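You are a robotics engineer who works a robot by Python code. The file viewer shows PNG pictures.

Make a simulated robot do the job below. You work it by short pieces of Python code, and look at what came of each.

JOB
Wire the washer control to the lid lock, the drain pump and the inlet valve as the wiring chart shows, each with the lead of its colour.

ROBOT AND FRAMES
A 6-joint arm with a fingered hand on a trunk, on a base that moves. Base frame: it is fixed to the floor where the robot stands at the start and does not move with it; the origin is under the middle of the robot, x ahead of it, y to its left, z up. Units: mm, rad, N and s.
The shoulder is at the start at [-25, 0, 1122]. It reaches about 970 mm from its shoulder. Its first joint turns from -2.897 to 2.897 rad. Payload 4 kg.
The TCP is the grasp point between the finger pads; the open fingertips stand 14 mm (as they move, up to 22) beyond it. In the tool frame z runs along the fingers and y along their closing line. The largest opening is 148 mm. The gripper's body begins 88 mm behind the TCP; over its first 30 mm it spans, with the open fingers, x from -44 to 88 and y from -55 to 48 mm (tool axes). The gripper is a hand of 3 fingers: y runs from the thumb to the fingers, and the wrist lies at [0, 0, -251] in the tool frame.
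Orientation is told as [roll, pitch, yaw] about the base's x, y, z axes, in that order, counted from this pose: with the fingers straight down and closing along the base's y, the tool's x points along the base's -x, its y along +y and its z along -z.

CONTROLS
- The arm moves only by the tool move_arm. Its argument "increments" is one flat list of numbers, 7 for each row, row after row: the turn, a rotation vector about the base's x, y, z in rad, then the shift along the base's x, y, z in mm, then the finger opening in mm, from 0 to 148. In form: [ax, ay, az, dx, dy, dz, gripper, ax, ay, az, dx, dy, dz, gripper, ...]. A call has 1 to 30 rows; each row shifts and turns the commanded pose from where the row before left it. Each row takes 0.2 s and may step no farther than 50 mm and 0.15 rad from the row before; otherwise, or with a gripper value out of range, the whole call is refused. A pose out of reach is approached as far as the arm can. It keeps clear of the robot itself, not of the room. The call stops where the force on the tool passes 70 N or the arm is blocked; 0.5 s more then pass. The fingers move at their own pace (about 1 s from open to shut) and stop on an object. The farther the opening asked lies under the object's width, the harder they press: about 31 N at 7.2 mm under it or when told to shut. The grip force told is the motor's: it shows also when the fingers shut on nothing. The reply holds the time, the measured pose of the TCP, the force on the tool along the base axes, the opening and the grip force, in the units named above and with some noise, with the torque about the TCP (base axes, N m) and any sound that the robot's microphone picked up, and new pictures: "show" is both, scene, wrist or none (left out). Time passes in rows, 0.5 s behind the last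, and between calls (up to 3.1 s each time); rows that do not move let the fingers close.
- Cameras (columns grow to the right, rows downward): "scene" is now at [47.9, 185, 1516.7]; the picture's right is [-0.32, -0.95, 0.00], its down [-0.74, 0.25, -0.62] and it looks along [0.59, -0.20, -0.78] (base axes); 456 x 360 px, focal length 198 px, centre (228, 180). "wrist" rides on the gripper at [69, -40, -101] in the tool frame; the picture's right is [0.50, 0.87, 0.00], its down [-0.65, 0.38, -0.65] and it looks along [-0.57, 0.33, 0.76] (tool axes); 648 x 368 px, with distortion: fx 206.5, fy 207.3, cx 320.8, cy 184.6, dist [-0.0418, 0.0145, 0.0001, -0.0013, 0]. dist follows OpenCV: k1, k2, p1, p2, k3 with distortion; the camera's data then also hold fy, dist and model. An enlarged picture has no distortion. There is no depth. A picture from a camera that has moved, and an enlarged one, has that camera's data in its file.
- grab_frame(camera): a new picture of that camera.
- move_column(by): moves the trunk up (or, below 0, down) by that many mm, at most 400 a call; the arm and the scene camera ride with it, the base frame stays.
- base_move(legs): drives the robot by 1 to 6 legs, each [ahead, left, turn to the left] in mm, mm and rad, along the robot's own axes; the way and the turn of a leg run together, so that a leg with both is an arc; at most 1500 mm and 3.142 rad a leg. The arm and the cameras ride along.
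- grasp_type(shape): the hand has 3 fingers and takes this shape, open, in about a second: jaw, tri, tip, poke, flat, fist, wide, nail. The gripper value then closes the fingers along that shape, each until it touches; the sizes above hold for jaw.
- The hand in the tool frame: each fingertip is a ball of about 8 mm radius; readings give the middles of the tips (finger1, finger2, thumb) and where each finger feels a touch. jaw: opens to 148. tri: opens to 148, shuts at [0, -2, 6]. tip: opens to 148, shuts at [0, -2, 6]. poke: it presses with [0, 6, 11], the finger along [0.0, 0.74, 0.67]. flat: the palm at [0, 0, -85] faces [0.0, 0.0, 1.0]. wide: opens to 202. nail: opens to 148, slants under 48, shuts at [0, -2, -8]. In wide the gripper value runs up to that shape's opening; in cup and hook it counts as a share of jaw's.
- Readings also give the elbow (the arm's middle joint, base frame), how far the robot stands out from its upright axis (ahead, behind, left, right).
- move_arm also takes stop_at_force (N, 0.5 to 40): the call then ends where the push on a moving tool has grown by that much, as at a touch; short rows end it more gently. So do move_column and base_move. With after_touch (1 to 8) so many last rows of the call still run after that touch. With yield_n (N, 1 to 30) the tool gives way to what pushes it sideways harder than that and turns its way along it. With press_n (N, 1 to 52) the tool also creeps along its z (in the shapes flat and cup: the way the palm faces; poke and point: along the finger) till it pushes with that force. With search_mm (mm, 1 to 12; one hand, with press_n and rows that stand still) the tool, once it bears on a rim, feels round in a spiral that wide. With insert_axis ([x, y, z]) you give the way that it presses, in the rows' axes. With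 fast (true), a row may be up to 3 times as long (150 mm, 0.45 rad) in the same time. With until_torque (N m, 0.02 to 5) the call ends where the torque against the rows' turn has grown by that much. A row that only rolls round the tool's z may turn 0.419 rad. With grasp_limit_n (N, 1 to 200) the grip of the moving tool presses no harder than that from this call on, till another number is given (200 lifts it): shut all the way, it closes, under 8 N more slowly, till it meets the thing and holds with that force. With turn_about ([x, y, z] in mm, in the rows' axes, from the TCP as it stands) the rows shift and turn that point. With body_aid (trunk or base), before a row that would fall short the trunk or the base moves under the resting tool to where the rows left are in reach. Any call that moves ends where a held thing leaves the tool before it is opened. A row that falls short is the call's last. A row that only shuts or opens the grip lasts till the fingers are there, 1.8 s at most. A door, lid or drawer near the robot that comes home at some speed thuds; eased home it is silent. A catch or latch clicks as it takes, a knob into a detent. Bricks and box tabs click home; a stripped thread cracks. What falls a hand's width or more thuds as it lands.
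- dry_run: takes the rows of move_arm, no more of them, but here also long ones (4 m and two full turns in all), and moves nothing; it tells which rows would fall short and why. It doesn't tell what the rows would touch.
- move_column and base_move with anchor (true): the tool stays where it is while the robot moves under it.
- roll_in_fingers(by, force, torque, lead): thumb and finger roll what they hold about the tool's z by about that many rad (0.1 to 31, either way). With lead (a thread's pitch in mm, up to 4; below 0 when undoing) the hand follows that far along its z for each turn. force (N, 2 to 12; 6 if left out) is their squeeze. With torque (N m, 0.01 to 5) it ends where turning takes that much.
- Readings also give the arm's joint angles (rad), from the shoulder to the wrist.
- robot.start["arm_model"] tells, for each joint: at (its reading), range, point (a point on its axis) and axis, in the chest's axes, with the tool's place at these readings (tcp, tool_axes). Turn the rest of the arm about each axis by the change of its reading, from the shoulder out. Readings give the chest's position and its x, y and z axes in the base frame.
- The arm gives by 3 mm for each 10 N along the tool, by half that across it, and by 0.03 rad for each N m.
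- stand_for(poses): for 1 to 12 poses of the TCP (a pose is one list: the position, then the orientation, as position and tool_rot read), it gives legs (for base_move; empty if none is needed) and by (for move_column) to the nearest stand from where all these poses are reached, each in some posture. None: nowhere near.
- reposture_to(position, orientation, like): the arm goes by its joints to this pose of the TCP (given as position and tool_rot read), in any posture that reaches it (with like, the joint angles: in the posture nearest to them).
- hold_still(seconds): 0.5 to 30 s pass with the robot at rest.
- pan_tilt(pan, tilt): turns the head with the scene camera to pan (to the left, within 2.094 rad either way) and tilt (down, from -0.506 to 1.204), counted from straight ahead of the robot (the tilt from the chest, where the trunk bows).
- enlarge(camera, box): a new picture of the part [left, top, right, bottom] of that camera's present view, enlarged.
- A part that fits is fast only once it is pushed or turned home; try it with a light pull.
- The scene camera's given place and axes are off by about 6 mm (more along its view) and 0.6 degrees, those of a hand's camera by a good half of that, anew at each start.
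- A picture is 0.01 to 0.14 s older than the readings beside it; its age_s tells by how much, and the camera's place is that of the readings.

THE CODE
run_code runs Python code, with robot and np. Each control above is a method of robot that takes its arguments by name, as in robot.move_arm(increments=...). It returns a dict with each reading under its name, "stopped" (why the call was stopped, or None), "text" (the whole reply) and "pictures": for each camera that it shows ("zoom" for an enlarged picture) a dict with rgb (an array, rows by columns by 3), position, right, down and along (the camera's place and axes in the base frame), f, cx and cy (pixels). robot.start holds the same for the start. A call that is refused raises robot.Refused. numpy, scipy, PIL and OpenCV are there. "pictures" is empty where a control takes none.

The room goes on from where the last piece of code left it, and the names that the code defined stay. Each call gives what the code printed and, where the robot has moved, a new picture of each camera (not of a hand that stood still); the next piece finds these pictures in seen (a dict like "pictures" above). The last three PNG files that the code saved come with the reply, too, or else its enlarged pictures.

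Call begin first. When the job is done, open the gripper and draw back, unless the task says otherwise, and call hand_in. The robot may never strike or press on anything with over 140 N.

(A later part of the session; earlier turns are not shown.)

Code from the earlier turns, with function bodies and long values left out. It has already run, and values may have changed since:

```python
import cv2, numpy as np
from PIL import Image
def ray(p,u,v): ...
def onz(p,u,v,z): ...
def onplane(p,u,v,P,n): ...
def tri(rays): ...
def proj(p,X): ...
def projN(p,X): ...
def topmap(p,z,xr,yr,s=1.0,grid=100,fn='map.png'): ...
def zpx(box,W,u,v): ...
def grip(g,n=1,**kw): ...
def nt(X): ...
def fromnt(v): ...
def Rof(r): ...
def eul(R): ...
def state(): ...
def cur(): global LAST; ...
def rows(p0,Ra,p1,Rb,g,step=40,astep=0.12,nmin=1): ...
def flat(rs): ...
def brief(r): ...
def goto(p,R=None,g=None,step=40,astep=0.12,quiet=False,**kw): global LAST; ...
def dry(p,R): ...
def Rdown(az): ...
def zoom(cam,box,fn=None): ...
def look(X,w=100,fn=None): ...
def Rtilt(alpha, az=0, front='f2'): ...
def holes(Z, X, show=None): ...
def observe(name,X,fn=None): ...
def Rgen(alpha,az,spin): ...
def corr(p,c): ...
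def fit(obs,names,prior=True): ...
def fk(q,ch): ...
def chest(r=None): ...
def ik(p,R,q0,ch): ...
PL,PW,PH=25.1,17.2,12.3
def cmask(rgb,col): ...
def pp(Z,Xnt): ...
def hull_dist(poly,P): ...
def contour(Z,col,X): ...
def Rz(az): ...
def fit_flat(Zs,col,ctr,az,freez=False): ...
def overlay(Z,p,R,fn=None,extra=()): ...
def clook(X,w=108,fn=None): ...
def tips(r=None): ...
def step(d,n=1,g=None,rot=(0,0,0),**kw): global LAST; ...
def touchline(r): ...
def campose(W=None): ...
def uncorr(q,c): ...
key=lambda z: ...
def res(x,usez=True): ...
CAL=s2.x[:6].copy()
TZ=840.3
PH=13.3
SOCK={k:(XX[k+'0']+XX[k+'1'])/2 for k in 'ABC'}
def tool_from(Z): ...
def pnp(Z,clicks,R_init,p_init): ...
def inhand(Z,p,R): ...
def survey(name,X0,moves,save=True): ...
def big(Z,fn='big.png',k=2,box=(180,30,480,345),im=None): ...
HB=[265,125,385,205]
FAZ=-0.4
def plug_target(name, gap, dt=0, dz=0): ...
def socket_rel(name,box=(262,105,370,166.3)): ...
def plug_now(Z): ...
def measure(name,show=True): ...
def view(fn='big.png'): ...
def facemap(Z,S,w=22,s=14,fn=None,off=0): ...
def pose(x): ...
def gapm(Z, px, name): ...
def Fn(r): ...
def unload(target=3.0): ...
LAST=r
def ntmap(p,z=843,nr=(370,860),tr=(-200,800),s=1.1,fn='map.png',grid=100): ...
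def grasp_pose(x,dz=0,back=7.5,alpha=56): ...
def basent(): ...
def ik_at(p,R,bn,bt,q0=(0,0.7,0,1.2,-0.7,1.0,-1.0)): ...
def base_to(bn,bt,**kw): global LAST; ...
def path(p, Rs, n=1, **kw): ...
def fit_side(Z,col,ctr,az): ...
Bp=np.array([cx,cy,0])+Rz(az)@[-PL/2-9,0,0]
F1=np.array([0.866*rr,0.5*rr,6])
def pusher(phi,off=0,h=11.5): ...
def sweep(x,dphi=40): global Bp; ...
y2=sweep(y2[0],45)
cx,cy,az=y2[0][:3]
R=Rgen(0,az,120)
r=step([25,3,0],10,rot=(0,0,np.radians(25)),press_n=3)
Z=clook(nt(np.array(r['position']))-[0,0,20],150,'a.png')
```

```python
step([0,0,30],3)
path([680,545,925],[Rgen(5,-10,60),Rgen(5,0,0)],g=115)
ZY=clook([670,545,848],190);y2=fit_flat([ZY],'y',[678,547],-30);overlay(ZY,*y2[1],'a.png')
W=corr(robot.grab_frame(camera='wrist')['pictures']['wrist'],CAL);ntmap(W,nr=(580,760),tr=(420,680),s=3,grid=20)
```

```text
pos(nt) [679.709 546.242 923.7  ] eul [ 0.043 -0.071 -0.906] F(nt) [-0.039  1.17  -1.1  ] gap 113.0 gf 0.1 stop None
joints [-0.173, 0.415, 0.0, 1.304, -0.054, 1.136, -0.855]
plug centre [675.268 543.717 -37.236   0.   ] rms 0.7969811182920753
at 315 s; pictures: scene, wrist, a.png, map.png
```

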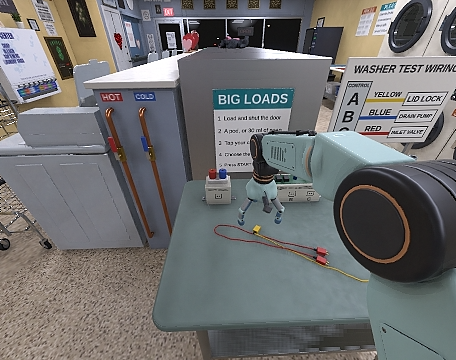

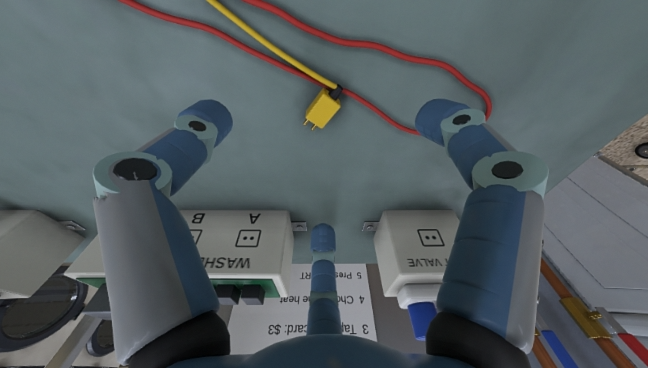

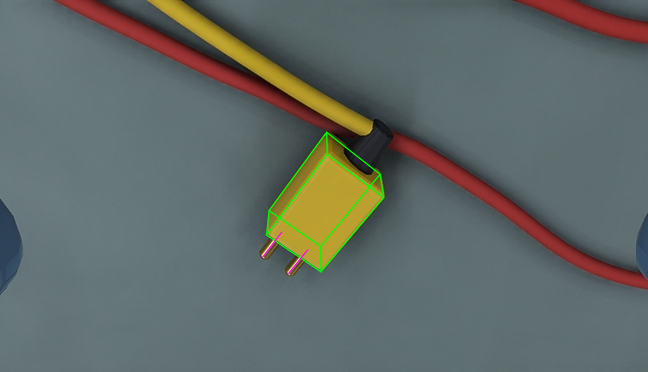

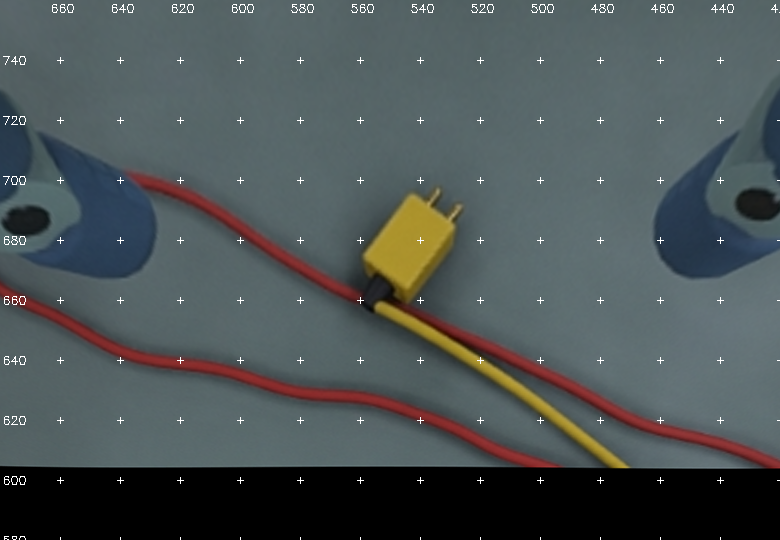

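```python
p,R=grasp_pose(y2[0],alpha=20,back=1.5)
path(p+[0,0,45],[Rgen(10,-20,60),R],g=38)
goto(p+[0,0,9],R,step=10)
Z=clook([*y2[0][:2],847],150);overlay(Z,*y2[1],'a.png');print(p,tips())
```

```text
pos(nt) [678.439 539.48  904.   ] eul [-0.347  0.005  0.542] F(nt) [0.427 0.279 0.1  ] gap 37.6 gf 0.0 stop None
joints [-0.279, 0.351, 0.0, 1.524, -0.429, 0.901, -1.983]
pos(nt) [679.794 539.594 867.1  ] eul [-0.352  0.     0.541] F(nt) [-0.223  0.018  0.2  ] gap 37.6 gf 0.1 stop None
[679.922 540.181 858.458] [[657.905 528.19  857.036]
 [685.555 563.574 857.721]
 [702.046 523.014 870.154]]
at 323 s; pictures: scene, wrist, a.png
```

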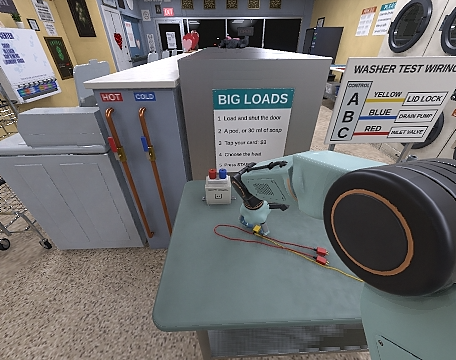

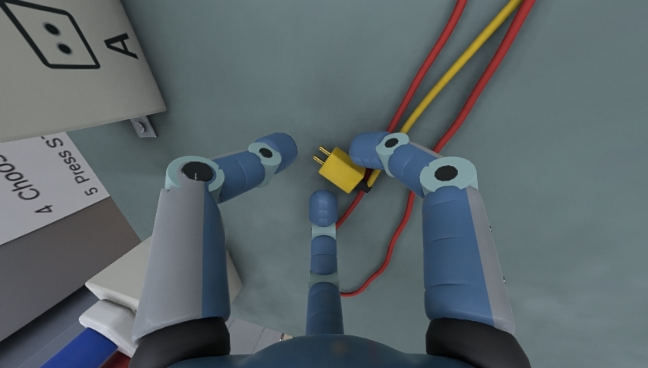

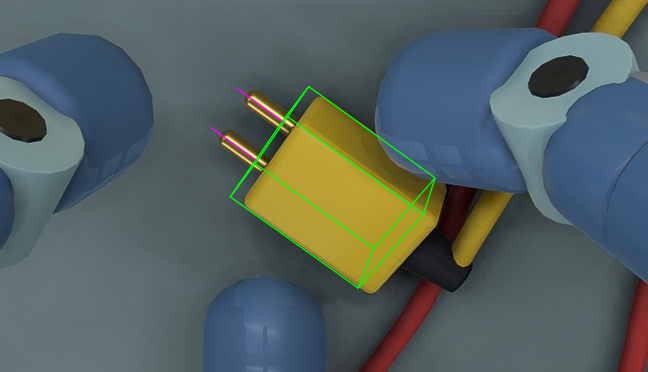

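```python
step(Rz(y2[0][2])@[-1.5,0,0],2,g=28)
r=step([0,0,-8.5],9,stop_at_force=2);print(brief(r)[:130],r.get('touch'));print(tips())
for g in (22,18,14,11):
    r=step([0,0,0],2,g=g);print(g,brief(r)[-60:],r.get('touch'))
    if r['gripper_force']>5: break
Z=clook([*y2[0][:2],847],150);overlay(Z,*y2[1],'a.png')
```

```text
pos(nt) [679.789 542.825 860.9  ] eul [-0.352  0.     0.541] F(nt) [0.185 0.613 1.3  ] gap 27.9 gf 0.1 stop None [None, [-16.3, 15.7, 15.3], None]
[[661.577 532.778 852.039]
 [684.862 563.563 852.039]
 [697.485 529.566 863.056]]
22 ng left the tool; the commanded pose is now the measured one [[13.7, 14.3, 16.2], [-13.1, 14.1, 14.8], None]
18 .541] F(nt) [-0.28  -0.296  0.26 ] gap 19.0 gf 7.4 stop None [[8.7, 5.1, 5.1], [-9.2, 6.5, 5.2], [0.1, -7.0, 5.2]]
at 328 s; pictures: scene, wrist, a.png
```

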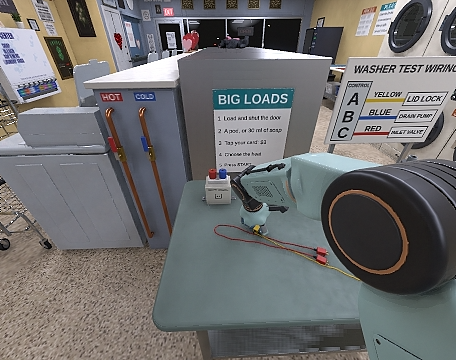

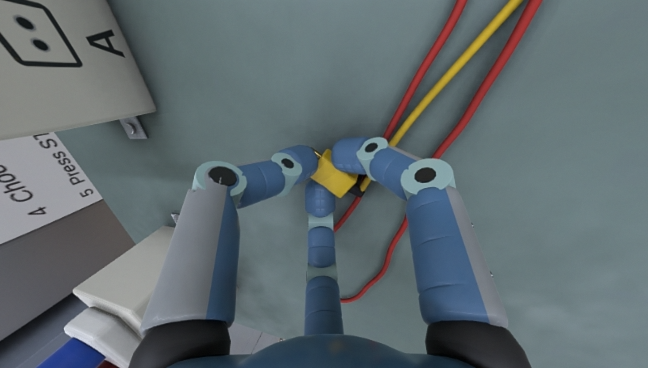

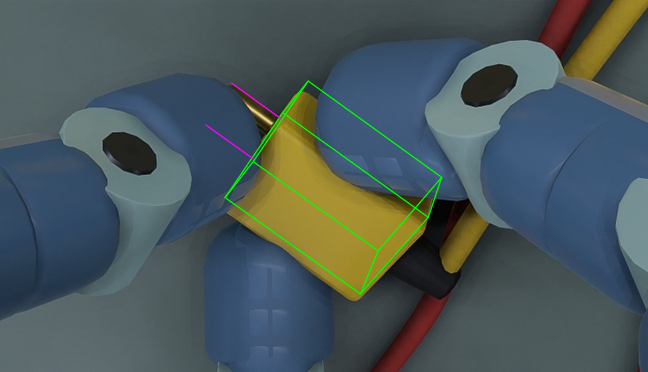

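```python
p0=nt(cur()[0]);step([0,0,12],3)
path([705,520,p0[2]+12],[Rgen(20,-12,120),Rgen(20,10,120)],step=8,astep=0.06)
step([25,4,0],5);print(brief(LAST),LAST.get('touch'))
Z=clook(nt(cur()[0])-[0,0,10],150,'a.png')
r=step([0,0,-13],13,stop_at_force=2);print(brief(r)[:130],r.get('touch'))
r=step([0,0,0],2,g=24);r=step([0,0,0],2,g=34);step([0,0,30],4)
Z=clook([728,524,848],150,'b.png')
```

```text
would fall short: row 2 (row 2: joint 6 at its end (1 is at the shoulder); short by 5.0 mm and 0.105 rad; the last pose is in reach with the trunk moved by 150.0 mm; with body_aid the robot looks for a place from which the rows are in reach)
fingertips at the last pose, as now bent (base frame): [[841.0, 205.0, 866.0], [848.0, 233.0, 866.0], [861.0, 216.0, 874.0]]
Traceback (most recent call last):
  File "code71", line 3, in <module>
    path([705,520,p0[2]+12],[Rgen(20,-12,120),Rgen(20,10,120)],step=8,astep=0.06)
    ~~~~^^^^^^^^^^^^^^^^^^^^^^^^^^^^^^^^^^^^^^^^^^^^^^^^^^^^^^^^^^^^^^^^^^^^^^^^^
  File "code54", line 14, in path
    if not d.startswith('every'): print(d);raise RuntimeError('reach')
                                           ^^^^^^^^^^^^^^^^^^^^^^^^^^^
RuntimeError: reach
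at 334 s; pictures: scene, wrist
```

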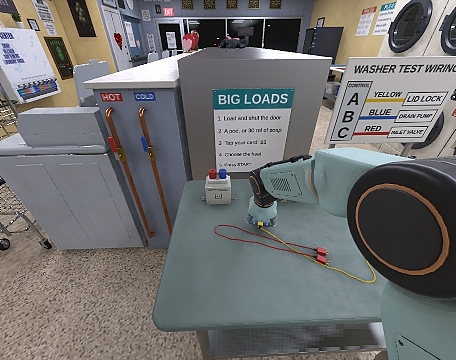

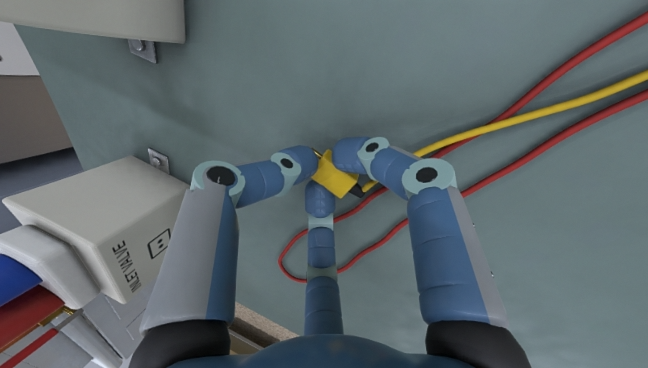

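```python
print(LAST['joint angles'])
path([700,500,p0[2]+12],[Rgen(20,-8,120)],step=8,astep=0.06)
step([28,-3,0],5);print(brief(LAST),LAST.get('touch'))
Z=clook(nt(cur()[0])-[0,0,10],150,'a.png')
r=step([0,0,-13],13,stop_at_force=2);print(brief(r)[:130],r.get('touch'))
r=step([0,0,0],2,g=24);r=step([0,0,0],2,g=34);step([0,0,30],4)
Z=clook([725,497,848],150,'b.png')
```

```text
[-0.192, 0.353, 0.0, 1.618, -0.281, 0.66, -2.55]
pos(nt) [700.087 499.036 872.9  ] eul [-0.35   0.002  1.049] F(nt) [-0.317  0.519  0.4  ] gap 20.3 gf 10.9 stop None
joints [-0.119, 0.353, 0.0, 1.611, -0.19, 0.641, -2.752]
pos(nt) [728.797 497.86  872.   ] eul [-0.35   0.002  1.049] F(nt) [-0.242  0.334 -0.2  ] gap 20.5 gf 10.4 stop None [[9.1, 5.6, 5.2], [-8.9, 5.8, 5.0], [0.3, -5.9, 3.6]]
pos(nt) [728.614 496.17  860.1  ] eul [-0.35   0.002  1.049] F(nt) [-1.485 -0.058 -0.3  ] gap 20.1 gf 9.8 stop None [[9.4, 4.6, 5.6], [-9.8, 4.8, 5.5], [0.4, -7.1, 4.6]]
at 345 s; pictures: scene, wrist, a.png, b.png
```

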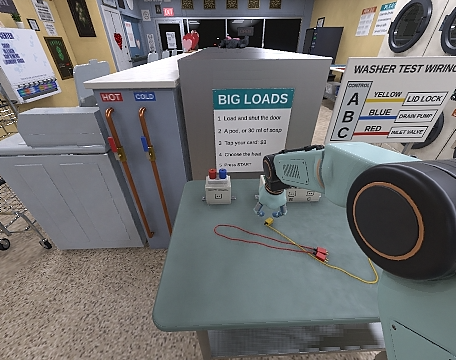

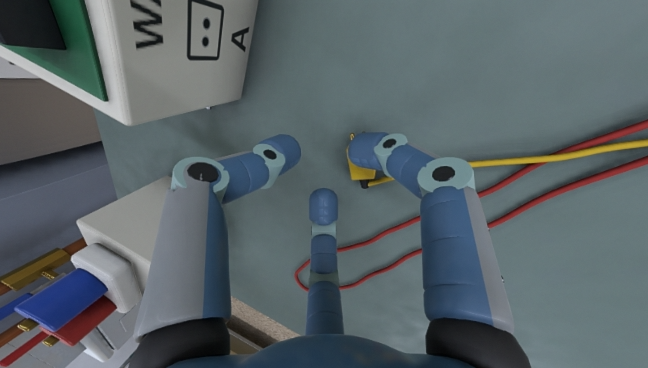

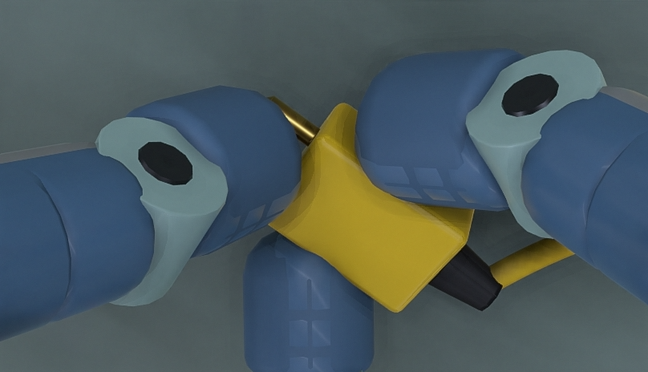

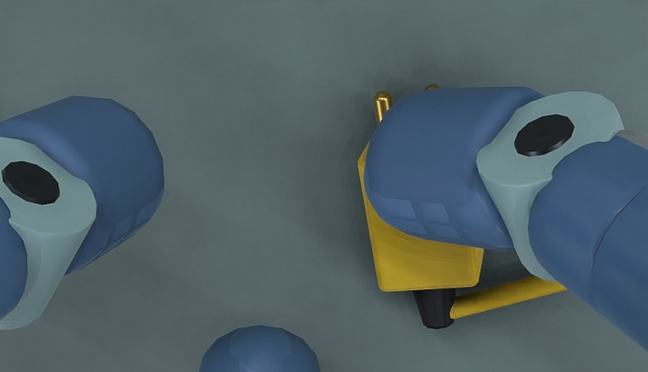

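```python
goto([700,640,950],Rgen(15,-20,100),g=60)
base_to(100,300)
path([715,490,925],[Rgen(12,0,50),Rgen(12,0,0)],g=115)
ZY=clook([722,497,848],190);y2=fit_flat([ZY],'y',[722,497],-55);overlay(ZY,*y2[1],'a.png')
W=corr(robot.grab_frame(camera='wrist')['pictures']['wrist'],CAL);ntmap(W,nr=(580,800),tr=(380,640),s=3,grid=20)
```

```text
pos(nt) [700.55 639.98 950.7 ] eul [-0.244 -0.087  0.497] F(nt) [0.464 0.186 0.1  ] gap 58.6 gf 0.0 stop None
base [ 98.919 302.743   0.   ] -0.376 pos(nt) [684.296 491.934 949.7  ] eul [-0.241 -0.086  0.501] F(nt) [ 0.092  0.576 -0.3  ] gap 58.6 gf 0.0 stop None
pos(nt) [716.11  489.203 924.8  ] eul [ 0.106 -0.181 -0.921] F(nt) [ 0.818 -0.426  0.9  ] gap 113.1 gf 0.0 stop None
joints [-0.325, 0.559, 0.0, 1.072, -0.148, 1.119, -0.675]
plug centre [710.075 493.057 -53.754   0.   ] rms 0.6773989710031437
at 356 s; pictures: scene, wrist, a.png, map.png
```

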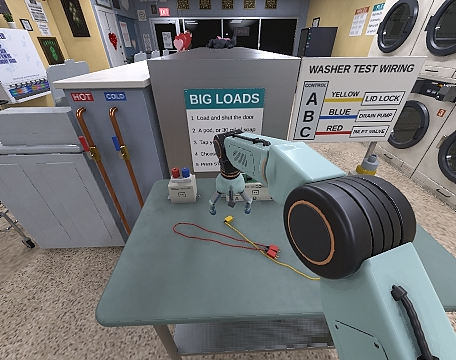

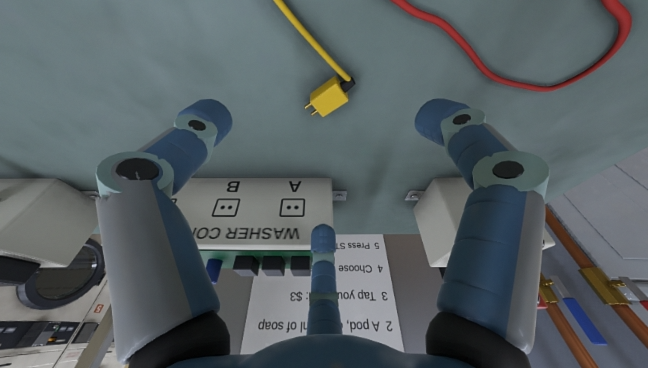

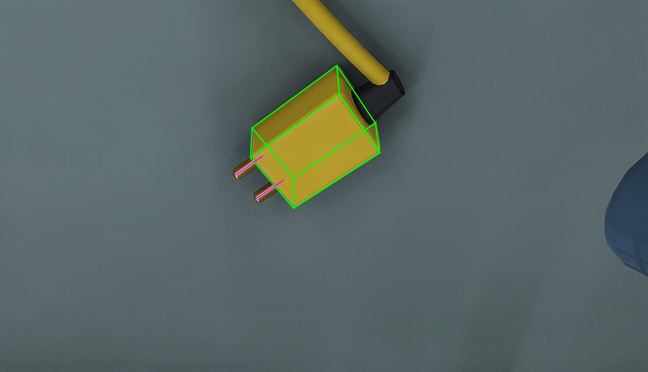

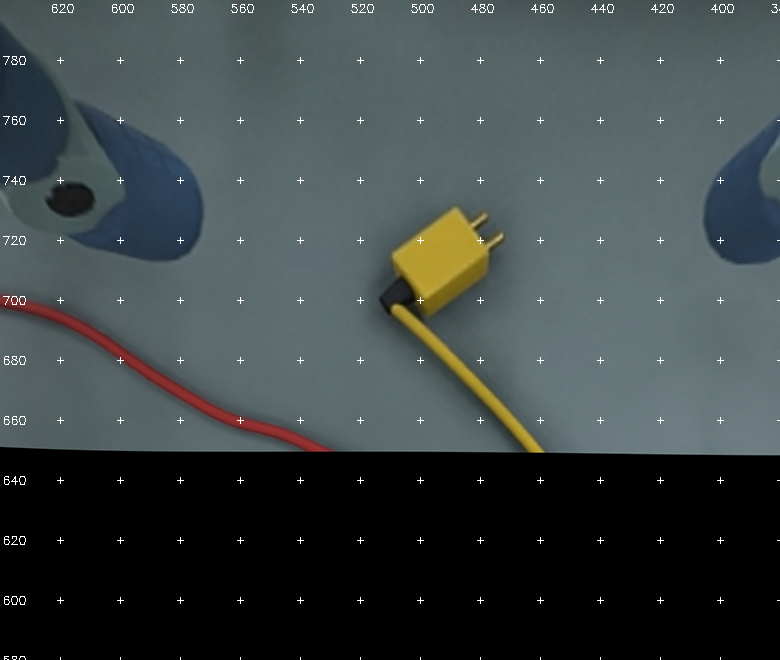

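```python
p,R=grasp_pose(y2[0],alpha=45,back=6.5)
path(p+[0,0,50],[Rgen(25,-25,60),R],g=32)
goto(p+[0,0,11],R,step=10)
Z=clook([*y2[0][:2],847],150);overlay(Z,*y2[1],'a.png');print(p,tips())
```

```text
pos(nt) [708.635 495.467 910.8  ] eul [-0.788  0.     0.254] F(nt) [-0.15  0.91 -0.5 ] gap 31.9 gf 0.0 stop None
joints [-0.585, 0.667, 0.0, 1.157, -0.96, 1.274, -1.265]
pos(nt) [707.092 496.355 871.6  ] eul [-0.788 -0.002  0.253] F(nt) [-0.13   0.055  0.6  ] gap 31.9 gf 0.1 stop None
[707.904 496.018 860.714] [[688.009 486.727 858.608]
 [721.511 512.566 858.903]
 [720.159 479.937 883.748]]
at 363 s; pictures: scene, wrist, a.png
```

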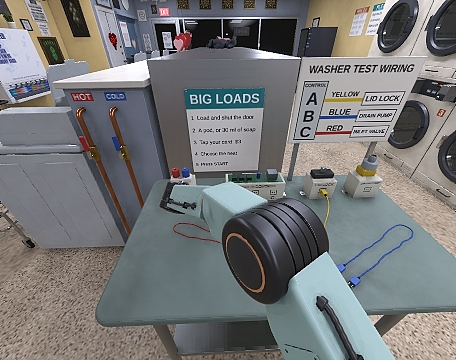

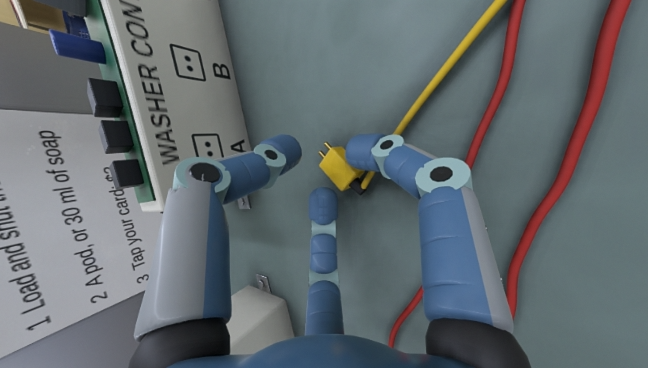

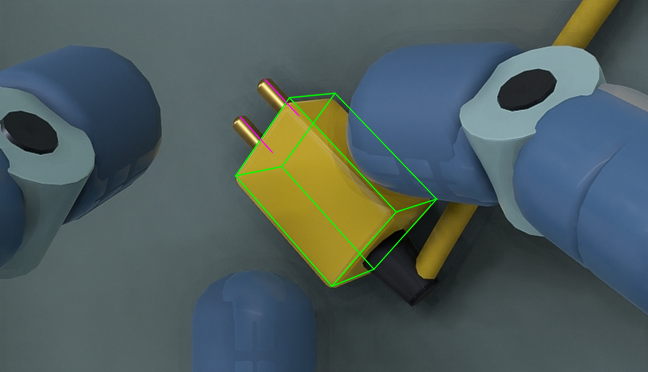

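```python
step(Rz(y2[0][2])@[0.3,0.7,0],2,g=25)
ims=[]
for i,d in enumerate((5,2.5,2)):
    r=step([0,0,-d],3,stop_at_force=2);print(brief(r)[:120],r.get('touch'),tips()[:2,2])
    Z=clook([*y2[0][:2],847],150);ims.append(overlay(Z,*y2[1])[:,150:520])
    c_,s_=contour(Z,'y',[*y2[0][:2],847]);pinm=cmask(Z['rgb'],'y')
    # is the nose where it should be?
    u=pp(Z,(np.array([[-3,-3,PH/2]])@y2[1][1].T+y2[1][0]))[0].astype(int)
    if not pinm[u[1],u[0]]: print('moved');break
Image.fromarray(np.hstack(ims)).save('a.png')
```

```text
pos(nt) [707.165 497.247 866.8  ] eul [-0.786  0.     0.252] F(nt) [ 0.539 -0.538 -0.1  ] gap 25.7 gf 0.2 stop None None [855.697 855.414]
pos(nt) [707.704 496.709 864.5  ] eul [-0.786  0.     0.252] F(nt) [ 0.224 -0.557  0.5  ] gap 25.7 gf 0.0 stop None None [853.397 853.114]
pos(nt) [707.647 497.656 861.   ] eul [-0.786  0.     0.252] F(nt) [ 0.298 -0.742 -0.3  ] gap 25.7 gf 0.1 stop None None [849.897 849.614]
at 367 s; pictures: scene, wrist, a.png
```

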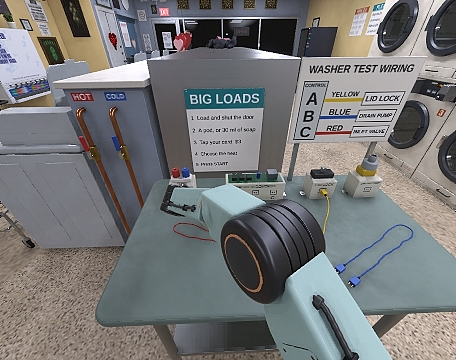

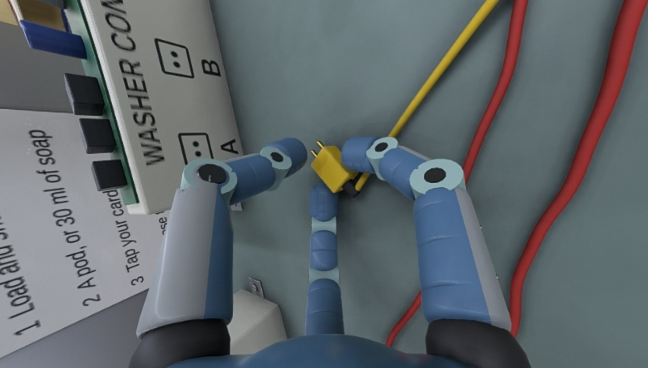

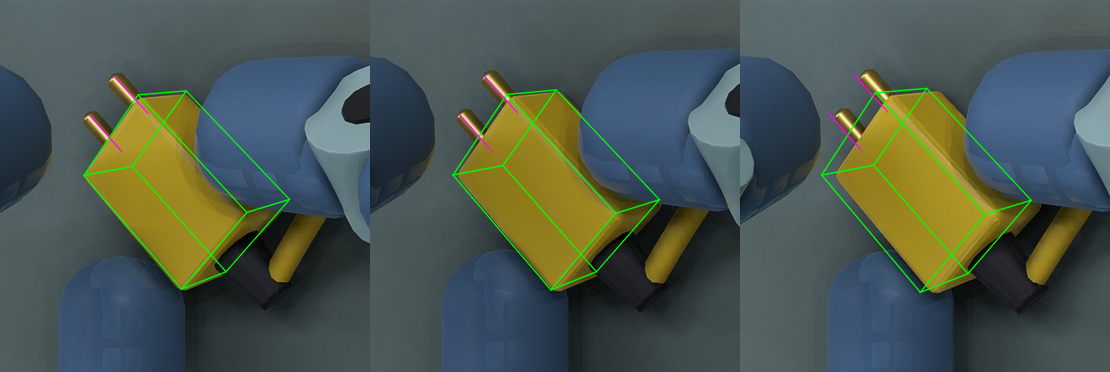

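```python
r=step([0,0,-1],2,g=22,stop_at_force=2);print(brief(r)[:120],r.get('touch'))
for g in (18,15,11):
    r=step([0,0,0],2,g=g);print(g,brief(r)[-60:],r.get('touch'))
    if r['gripper_force']>8: break
if r['gripper_force']>4:
    r=step([0,0,20],4);print(brief(r),r['fingertips'],r.get('touch'))
Zh=corr(zoom('wrist',HB),CAL);big(Zh)
```

```text
pos(nt) [707.463 496.505 859.6  ] eul [-0.788 -0.002  0.254] F(nt) [ 0.075 -0.186  0.4  ] gap 22.5 gf 0.2 stop None [[8.7, 8.8, 6.5], None, None]
18 .255] F(nt) [-0.317 -0.149  0.08 ] gap 17.0 gf 3.1 stop None [[9.3, 3.4, 4.2], [-8.6, 3.7, 5.1], [-0.7, -4.7, 7.0]]
15 ng left the tool; the commanded pose is now the measured one [[9.2, 8.6, 7.6], [-9.4, 8.6, 7.7], None]
11 .253] F(nt) [ 0.112 -0.171  0.35 ] gap 12.0 gf 9.3 stop None [[9.0, 3.3, 5.8], [-8.9, 4.0, 6.7], [0.2, -2.1, 7.1]]
pos(nt) [706.664 496.615 877.5  ] eul [-0.788  0.     0.253] F(nt) [-0.353  0.074 -0.6  ] gap 11.2 gf 0.1 stop stopped in row 4: the held thing left the tool; the commanded pose is now the measured one [[15.6, 8.4, 6.9], [-14.8, 8.1, 6.6], [-0.7, -13.4, 5.3]] [[9.2, 8.0, 7.7], [-9.0, 8.0, 6.6], None]
at 372 s; pictures: scene, wrist, big.png
```

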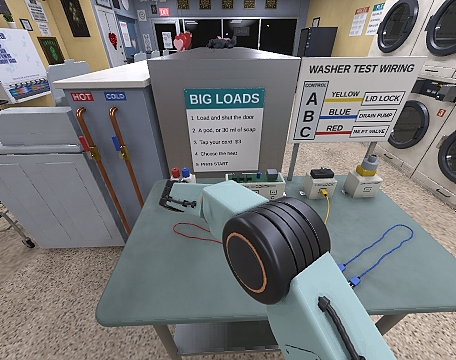

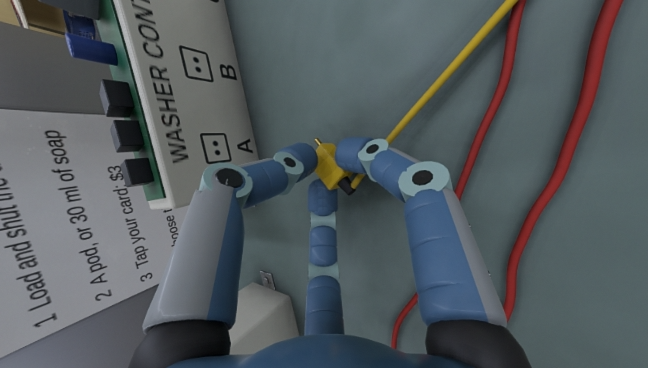

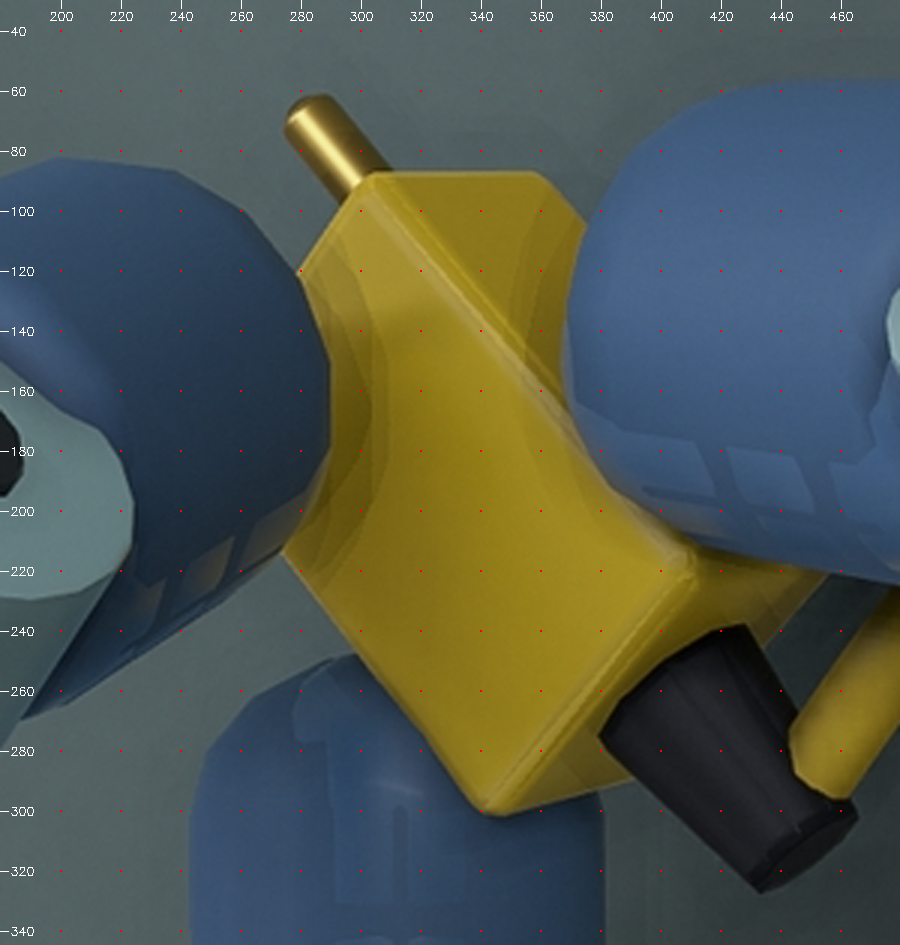

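```python
r=step([0,0,0],3,g=6);print(brief(r),r['fingertips'],r.get('touch'))
r=robot.hold_still(seconds=2);print(brief(r),r['fingertips'],r.get('touch'))
Zh=corr(zoom('wrist',HB),CAL);big(Zh)
```

```text
pos(nt) [706.572 496.577 877.5  ] eul [-0.788 -0.001  0.253] F(nt) [-0.091  0.039  0.07 ] gap 11.1 gf 21.6 stop None [[14.4, 4.1, 5.5], [-14.4, 4.3, 5.9], [-0.6, -3.6, 1.2]] [[9.2, 3.9, 6.5], [-8.6, 4.1, 4.6], [-0.3, -0.7, 7.2]]
pos(nt) [706.572 496.577 877.5  ] eul [-0.788 -0.001  0.253] F(nt) [-0.192 -0.379  0.01 ] gap 10.2 gf 17.3 stop None [[14.4, 4.1, 5.5], [-13.6, 4.1, 6.7], [-0.4, -3.7, 2.0]] [[9.2, 3.7, 6.4], [-9.0, 3.8, 6.3], [0.1, -0.6, 6.4]]
at 376 s; pictures: scene, wrist, big.png
```

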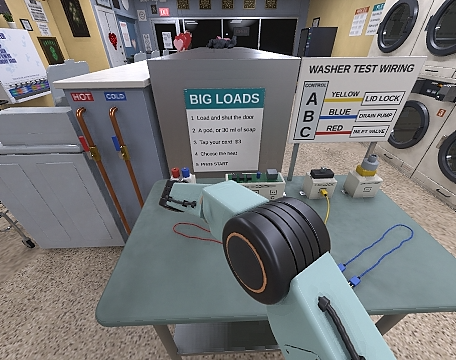

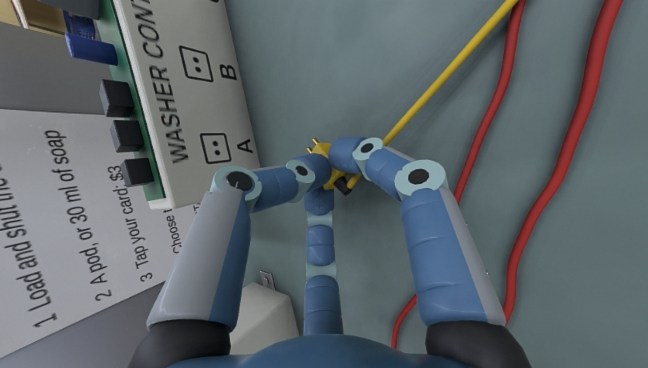

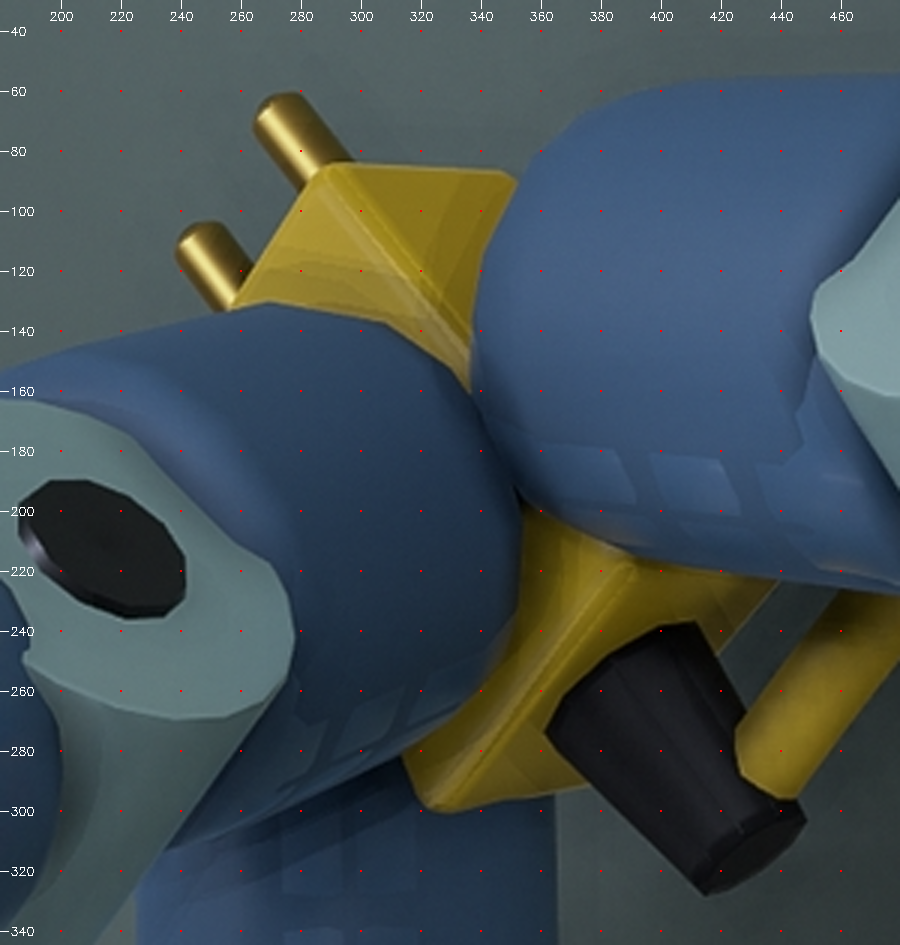

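```python
h=pnp(Zh,{'pr':(272,66),'pl':(246,109),'ftr':(287,83),'fbr':(351,86),'rtl':(323,302),'rtr':(392,216),'boot':(432,314)},Rz(-54),np.array([720,480,868.]))
IH=inhand(Zh,*h);print(IH[0])
step([0,0,0],2,g=4)
p,R=plug_target('A',25);print(p,eul(R),ik_at(p,R,*basent()[:2],q0=(0,0.5,0,1.4,-1,0.4,-2)),ik_at(p,R,30,240,q0=(0,0.5,0,1.4,-1,0.4,-2)))
```

```text
face [718.78  480.982 864.044] ypr [-54.086   6.571  -0.393] res [ 0.2  0.3  0.1 -0.2  0.4  0.  -0.7 -0.2 -0.  -0.3 -0.4 -0.2  0.4  0.6]
[ 0.293 -4.072 22.912]
[764.134 454.558 896.012] [-0.902 -0.006  1.191] (array([-0.3 ,  0.41,  0.  ,  1.71, -1.84,  0.28, -1.15]), np.float64(0.0)) (array([-0.37,  0.62,  0.  ,  1.33, -1.24,  0.35, -1.74]), np.float64(0.0))
at 377 s; pictures: scene, wrist
```

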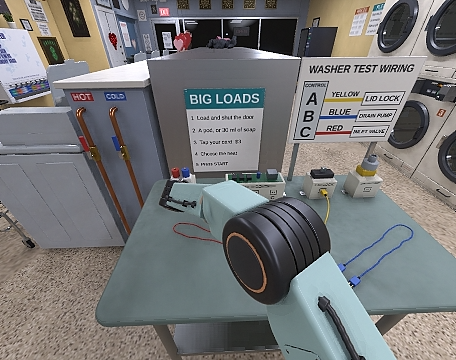

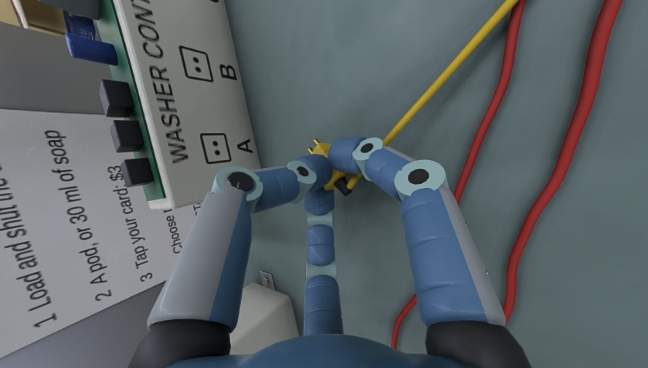

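```python
step([0,0,20],3)
path([735,462,897],[Rgen(48,-28,120),R],step=10,astep=0.07)
goto(p,R,step=10)
print(LAST['fingertips'],LAST.get('touch'))
Zh=corr(zoom('wrist',HB),CAL);big(Zh)
```

```text
pos(nt) [733.246 459.447 898.5  ] eul [-0.908 -0.006  1.185] F(nt) [ 0.279 -0.427 -0.5  ] gap 8.8 gf 22.1 stop None
joints [-0.335, 0.356, 0.0, 1.815, -1.944, 0.326, -1.018]
pos(nt) [764.688 457.106 895.4  ] eul [-0.899 -0.007  1.192] F(nt) [ 0.446 -0.036  0.3  ] gap 9.2 gf 24.7 stop None
[[14.3, 4.2, 4.3], [-13.2, 4.1, 5.2], [-0.5, -5.2, 3.8]] [[8.3, 3.9, 4.7], [-9.2, 3.7, 5.0], [0.0, -0.3, 6.4]]
at 386 s; pictures: scene, wrist, big.png
```

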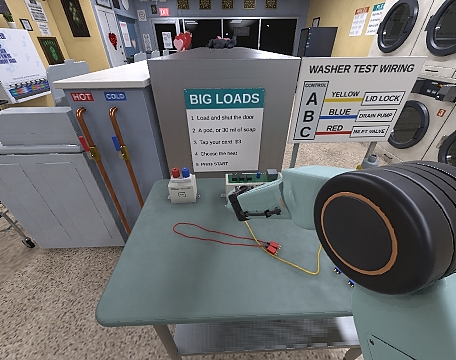

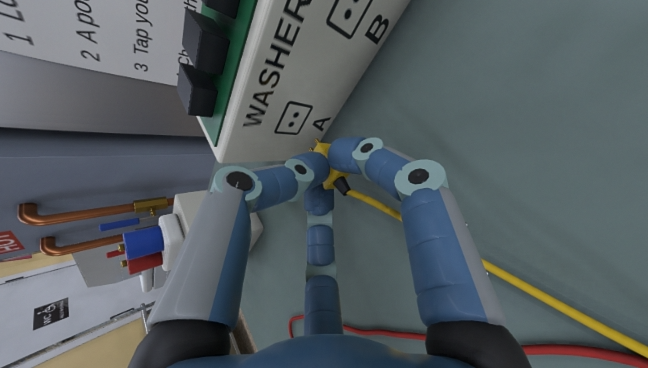

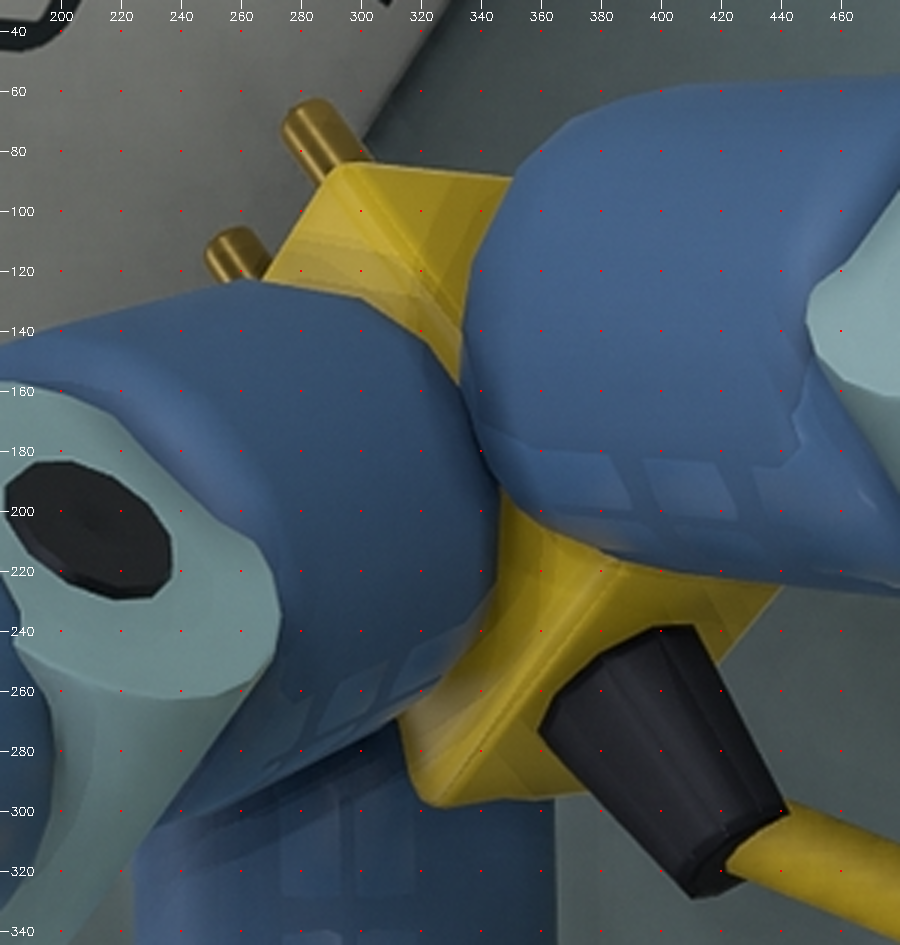

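```python
h=pnp(Zh,{'pr':(281,69),'pl':(255,112),'ftr':(292,82),'rtl':(320,300),'rtr':(388,216),'boot':(426,315)},Rz(0),np.array([785,456,885.]))
IH=inhand(Zh,*h);print(IH[0])
p,R=plug_target('A',9)
goto(p,R,step=8,astep=0.03);o=measure('A')
step([o[0]-5,o[1],o[2]],2);o=measure('A')
step([o[0]-2.5,o[1],o[2]],2);o=measure('A');print(brief(LAST))
```

```text
face [785.658 455.872 880.442] ypr [-0.34   3.704  0.183] res [-0.1  0.2 -0.1 -1.2  0.4  1.6 -0.5 -0.1 -0.5 -1.2  0.8  0.7]
[-0.396 -2.705 24.462]
pos(nt) [778.976 452.395 895.8  ] eul [-0.967 -0.002  1.193] F(nt) [-0.389 -0.372 -0.2  ] gap 9.6 gf 24.7 stop None
socket [817.589 455.078 885.757] tips [808.75  453.82  884.017] offset [8.83 1.32 1.74] [-0.293 -0.177 -0.078]
socket [819.245 453.581 884.949] tips [814.67  453.441 885.293] offset [ 4.574  0.171 -0.344] [-0.332 -0.231 -0.168]
socket [816.976 454.101 884.079] tips [814.578 455.024 884.322] offset [ 2.405 -0.905 -0.243] [-0.223 -0.235 -0.231]
pos(nt) [785.75  454.579 897.   ] eul [-0.967 -0.002  1.193] F(nt) [-0.185 -0.613  0.   ] gap 9.2 gf 22.9 stop None
at 390 s; pictures: scene, wrist, big.png
```

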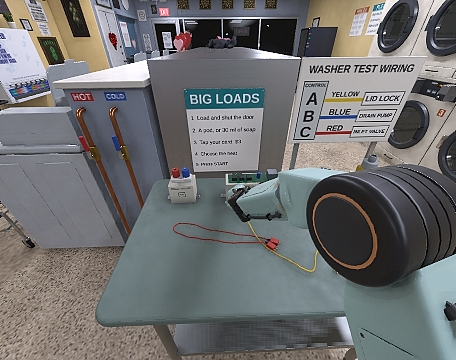

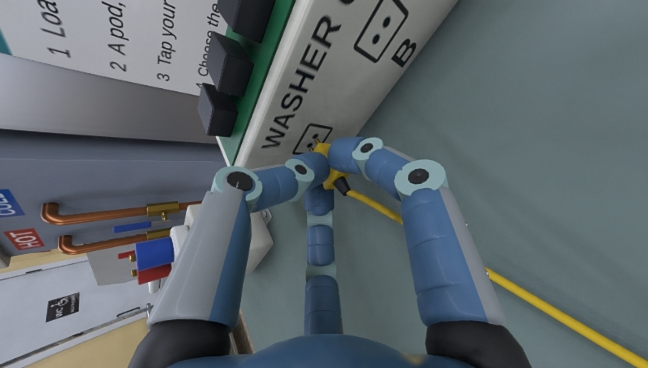

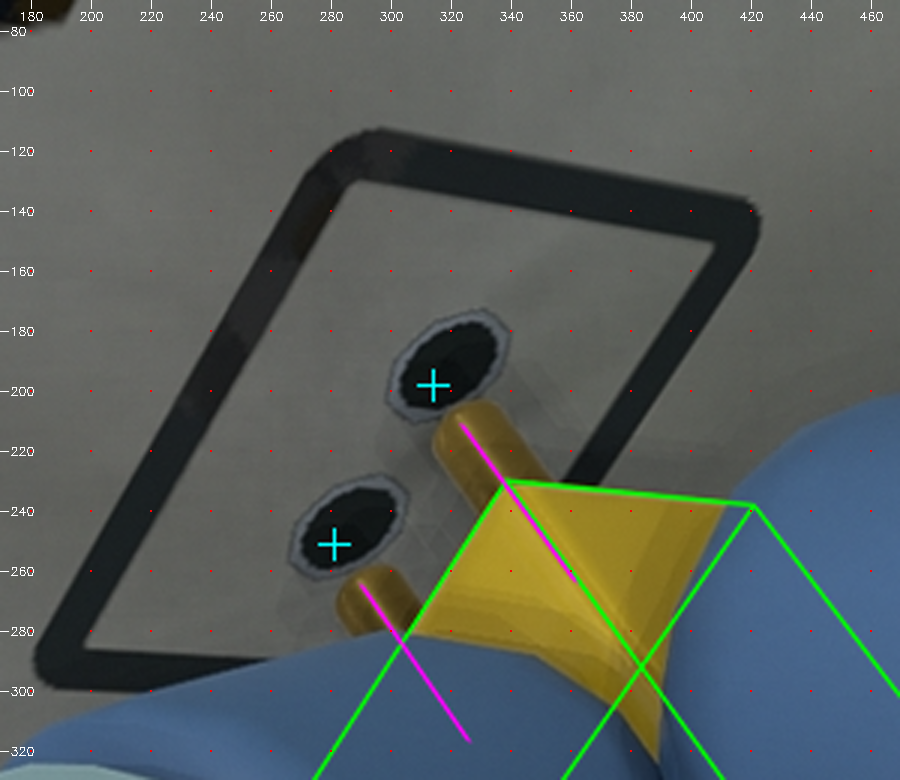

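```python
step([0,-0.5,0.0])
r=step(Rz(FAZ)@[6,0,0],8,stop_at_force=5);print(brief(r),touchline(r));Z=view()
```

```text
pos(nt) [789.574 455.254 897.   ] eul [-0.964 -0.002  1.192] F(nt) [-2.396  0.33  -0.9  ] gap 8.9 gf 21.6 stop None ['touch: [[9.7, 3.6, 5.2], [-9.0, 3.9, 5.1], [-0.6, -0.4, 5.3]]']
at 392 s; pictures: scene, wrist, big.png
```

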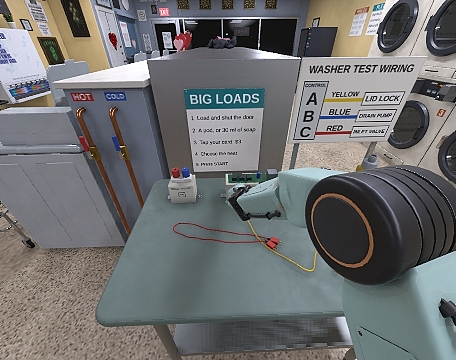

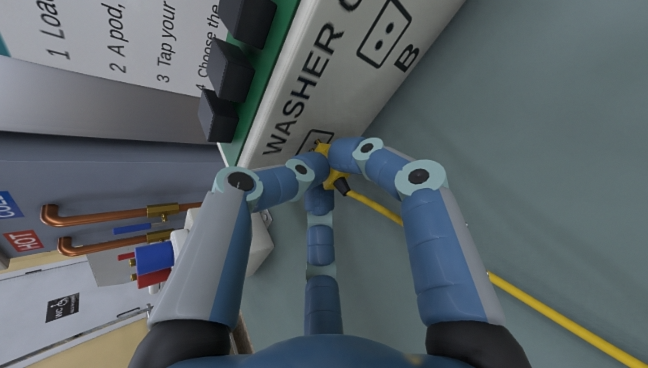

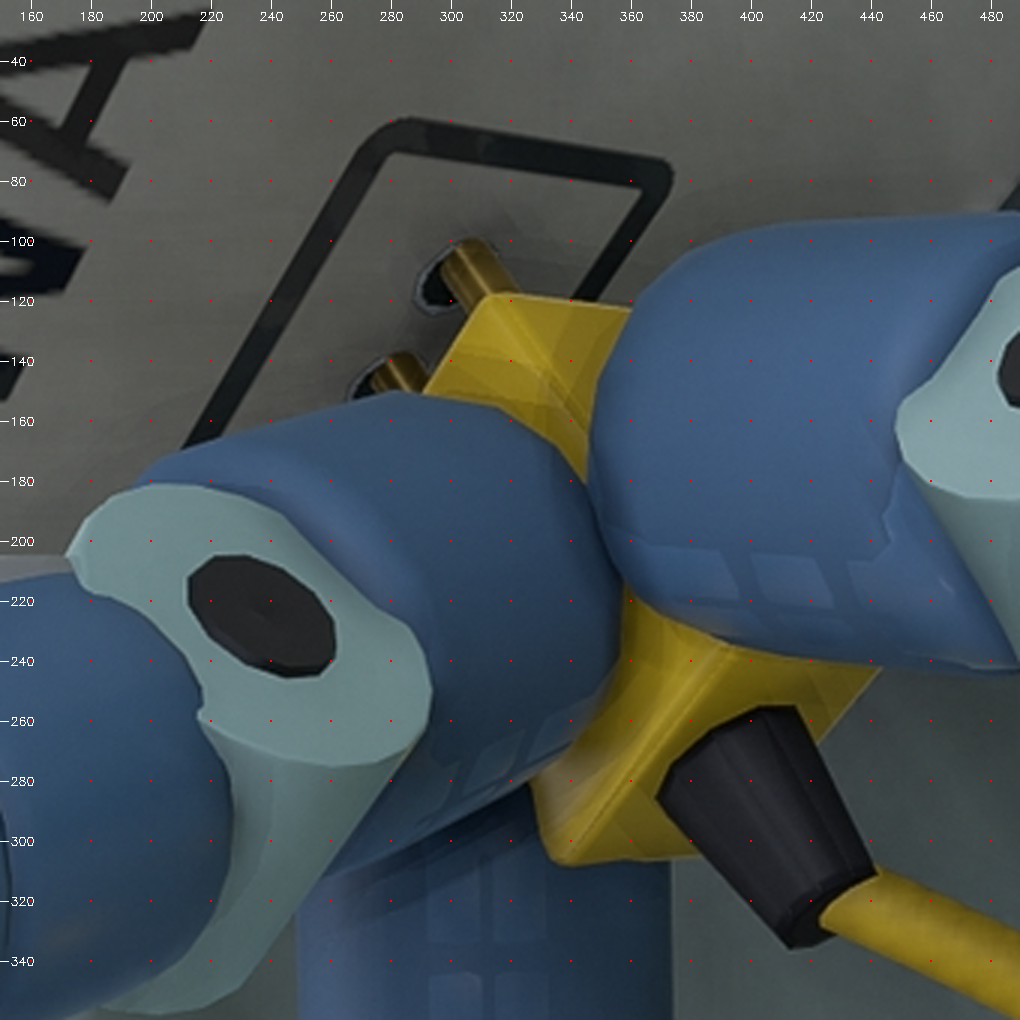

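```python
facemap(Z,SOCK['A'],fn='b.png',w=15,s=20)
step([-2,0,0],2);step([0,1.2,0.3],2)
r=step(Rz(FAZ)@[4,0,0],8,stop_at_force=5);print(brief(r),touchline(r));Z=view()
```

```text
pos(nt) [791.786 454.311 898.2  ] eul [-0.966 -0.003  1.194] F(nt) [-0.984  0.035  0.3  ] gap 9.0 gf 22.5 stop stopped in row 8: the force on the tool changed by as much as was asked; the commanded pose now lies on the row's line, as far along as the tool got ['touch: [[9.6, 4.0, 5.4], [-8.5, 3.4, 4.7], [0.1, 1.6, 6.2]]', "stopped in row 8: the force on the tool changed by as much as was asked; the commanded pose now lies on the row's line, as far along as the tool got"]
at 396 s; pictures: scene, wrist, b.png, big.png
```

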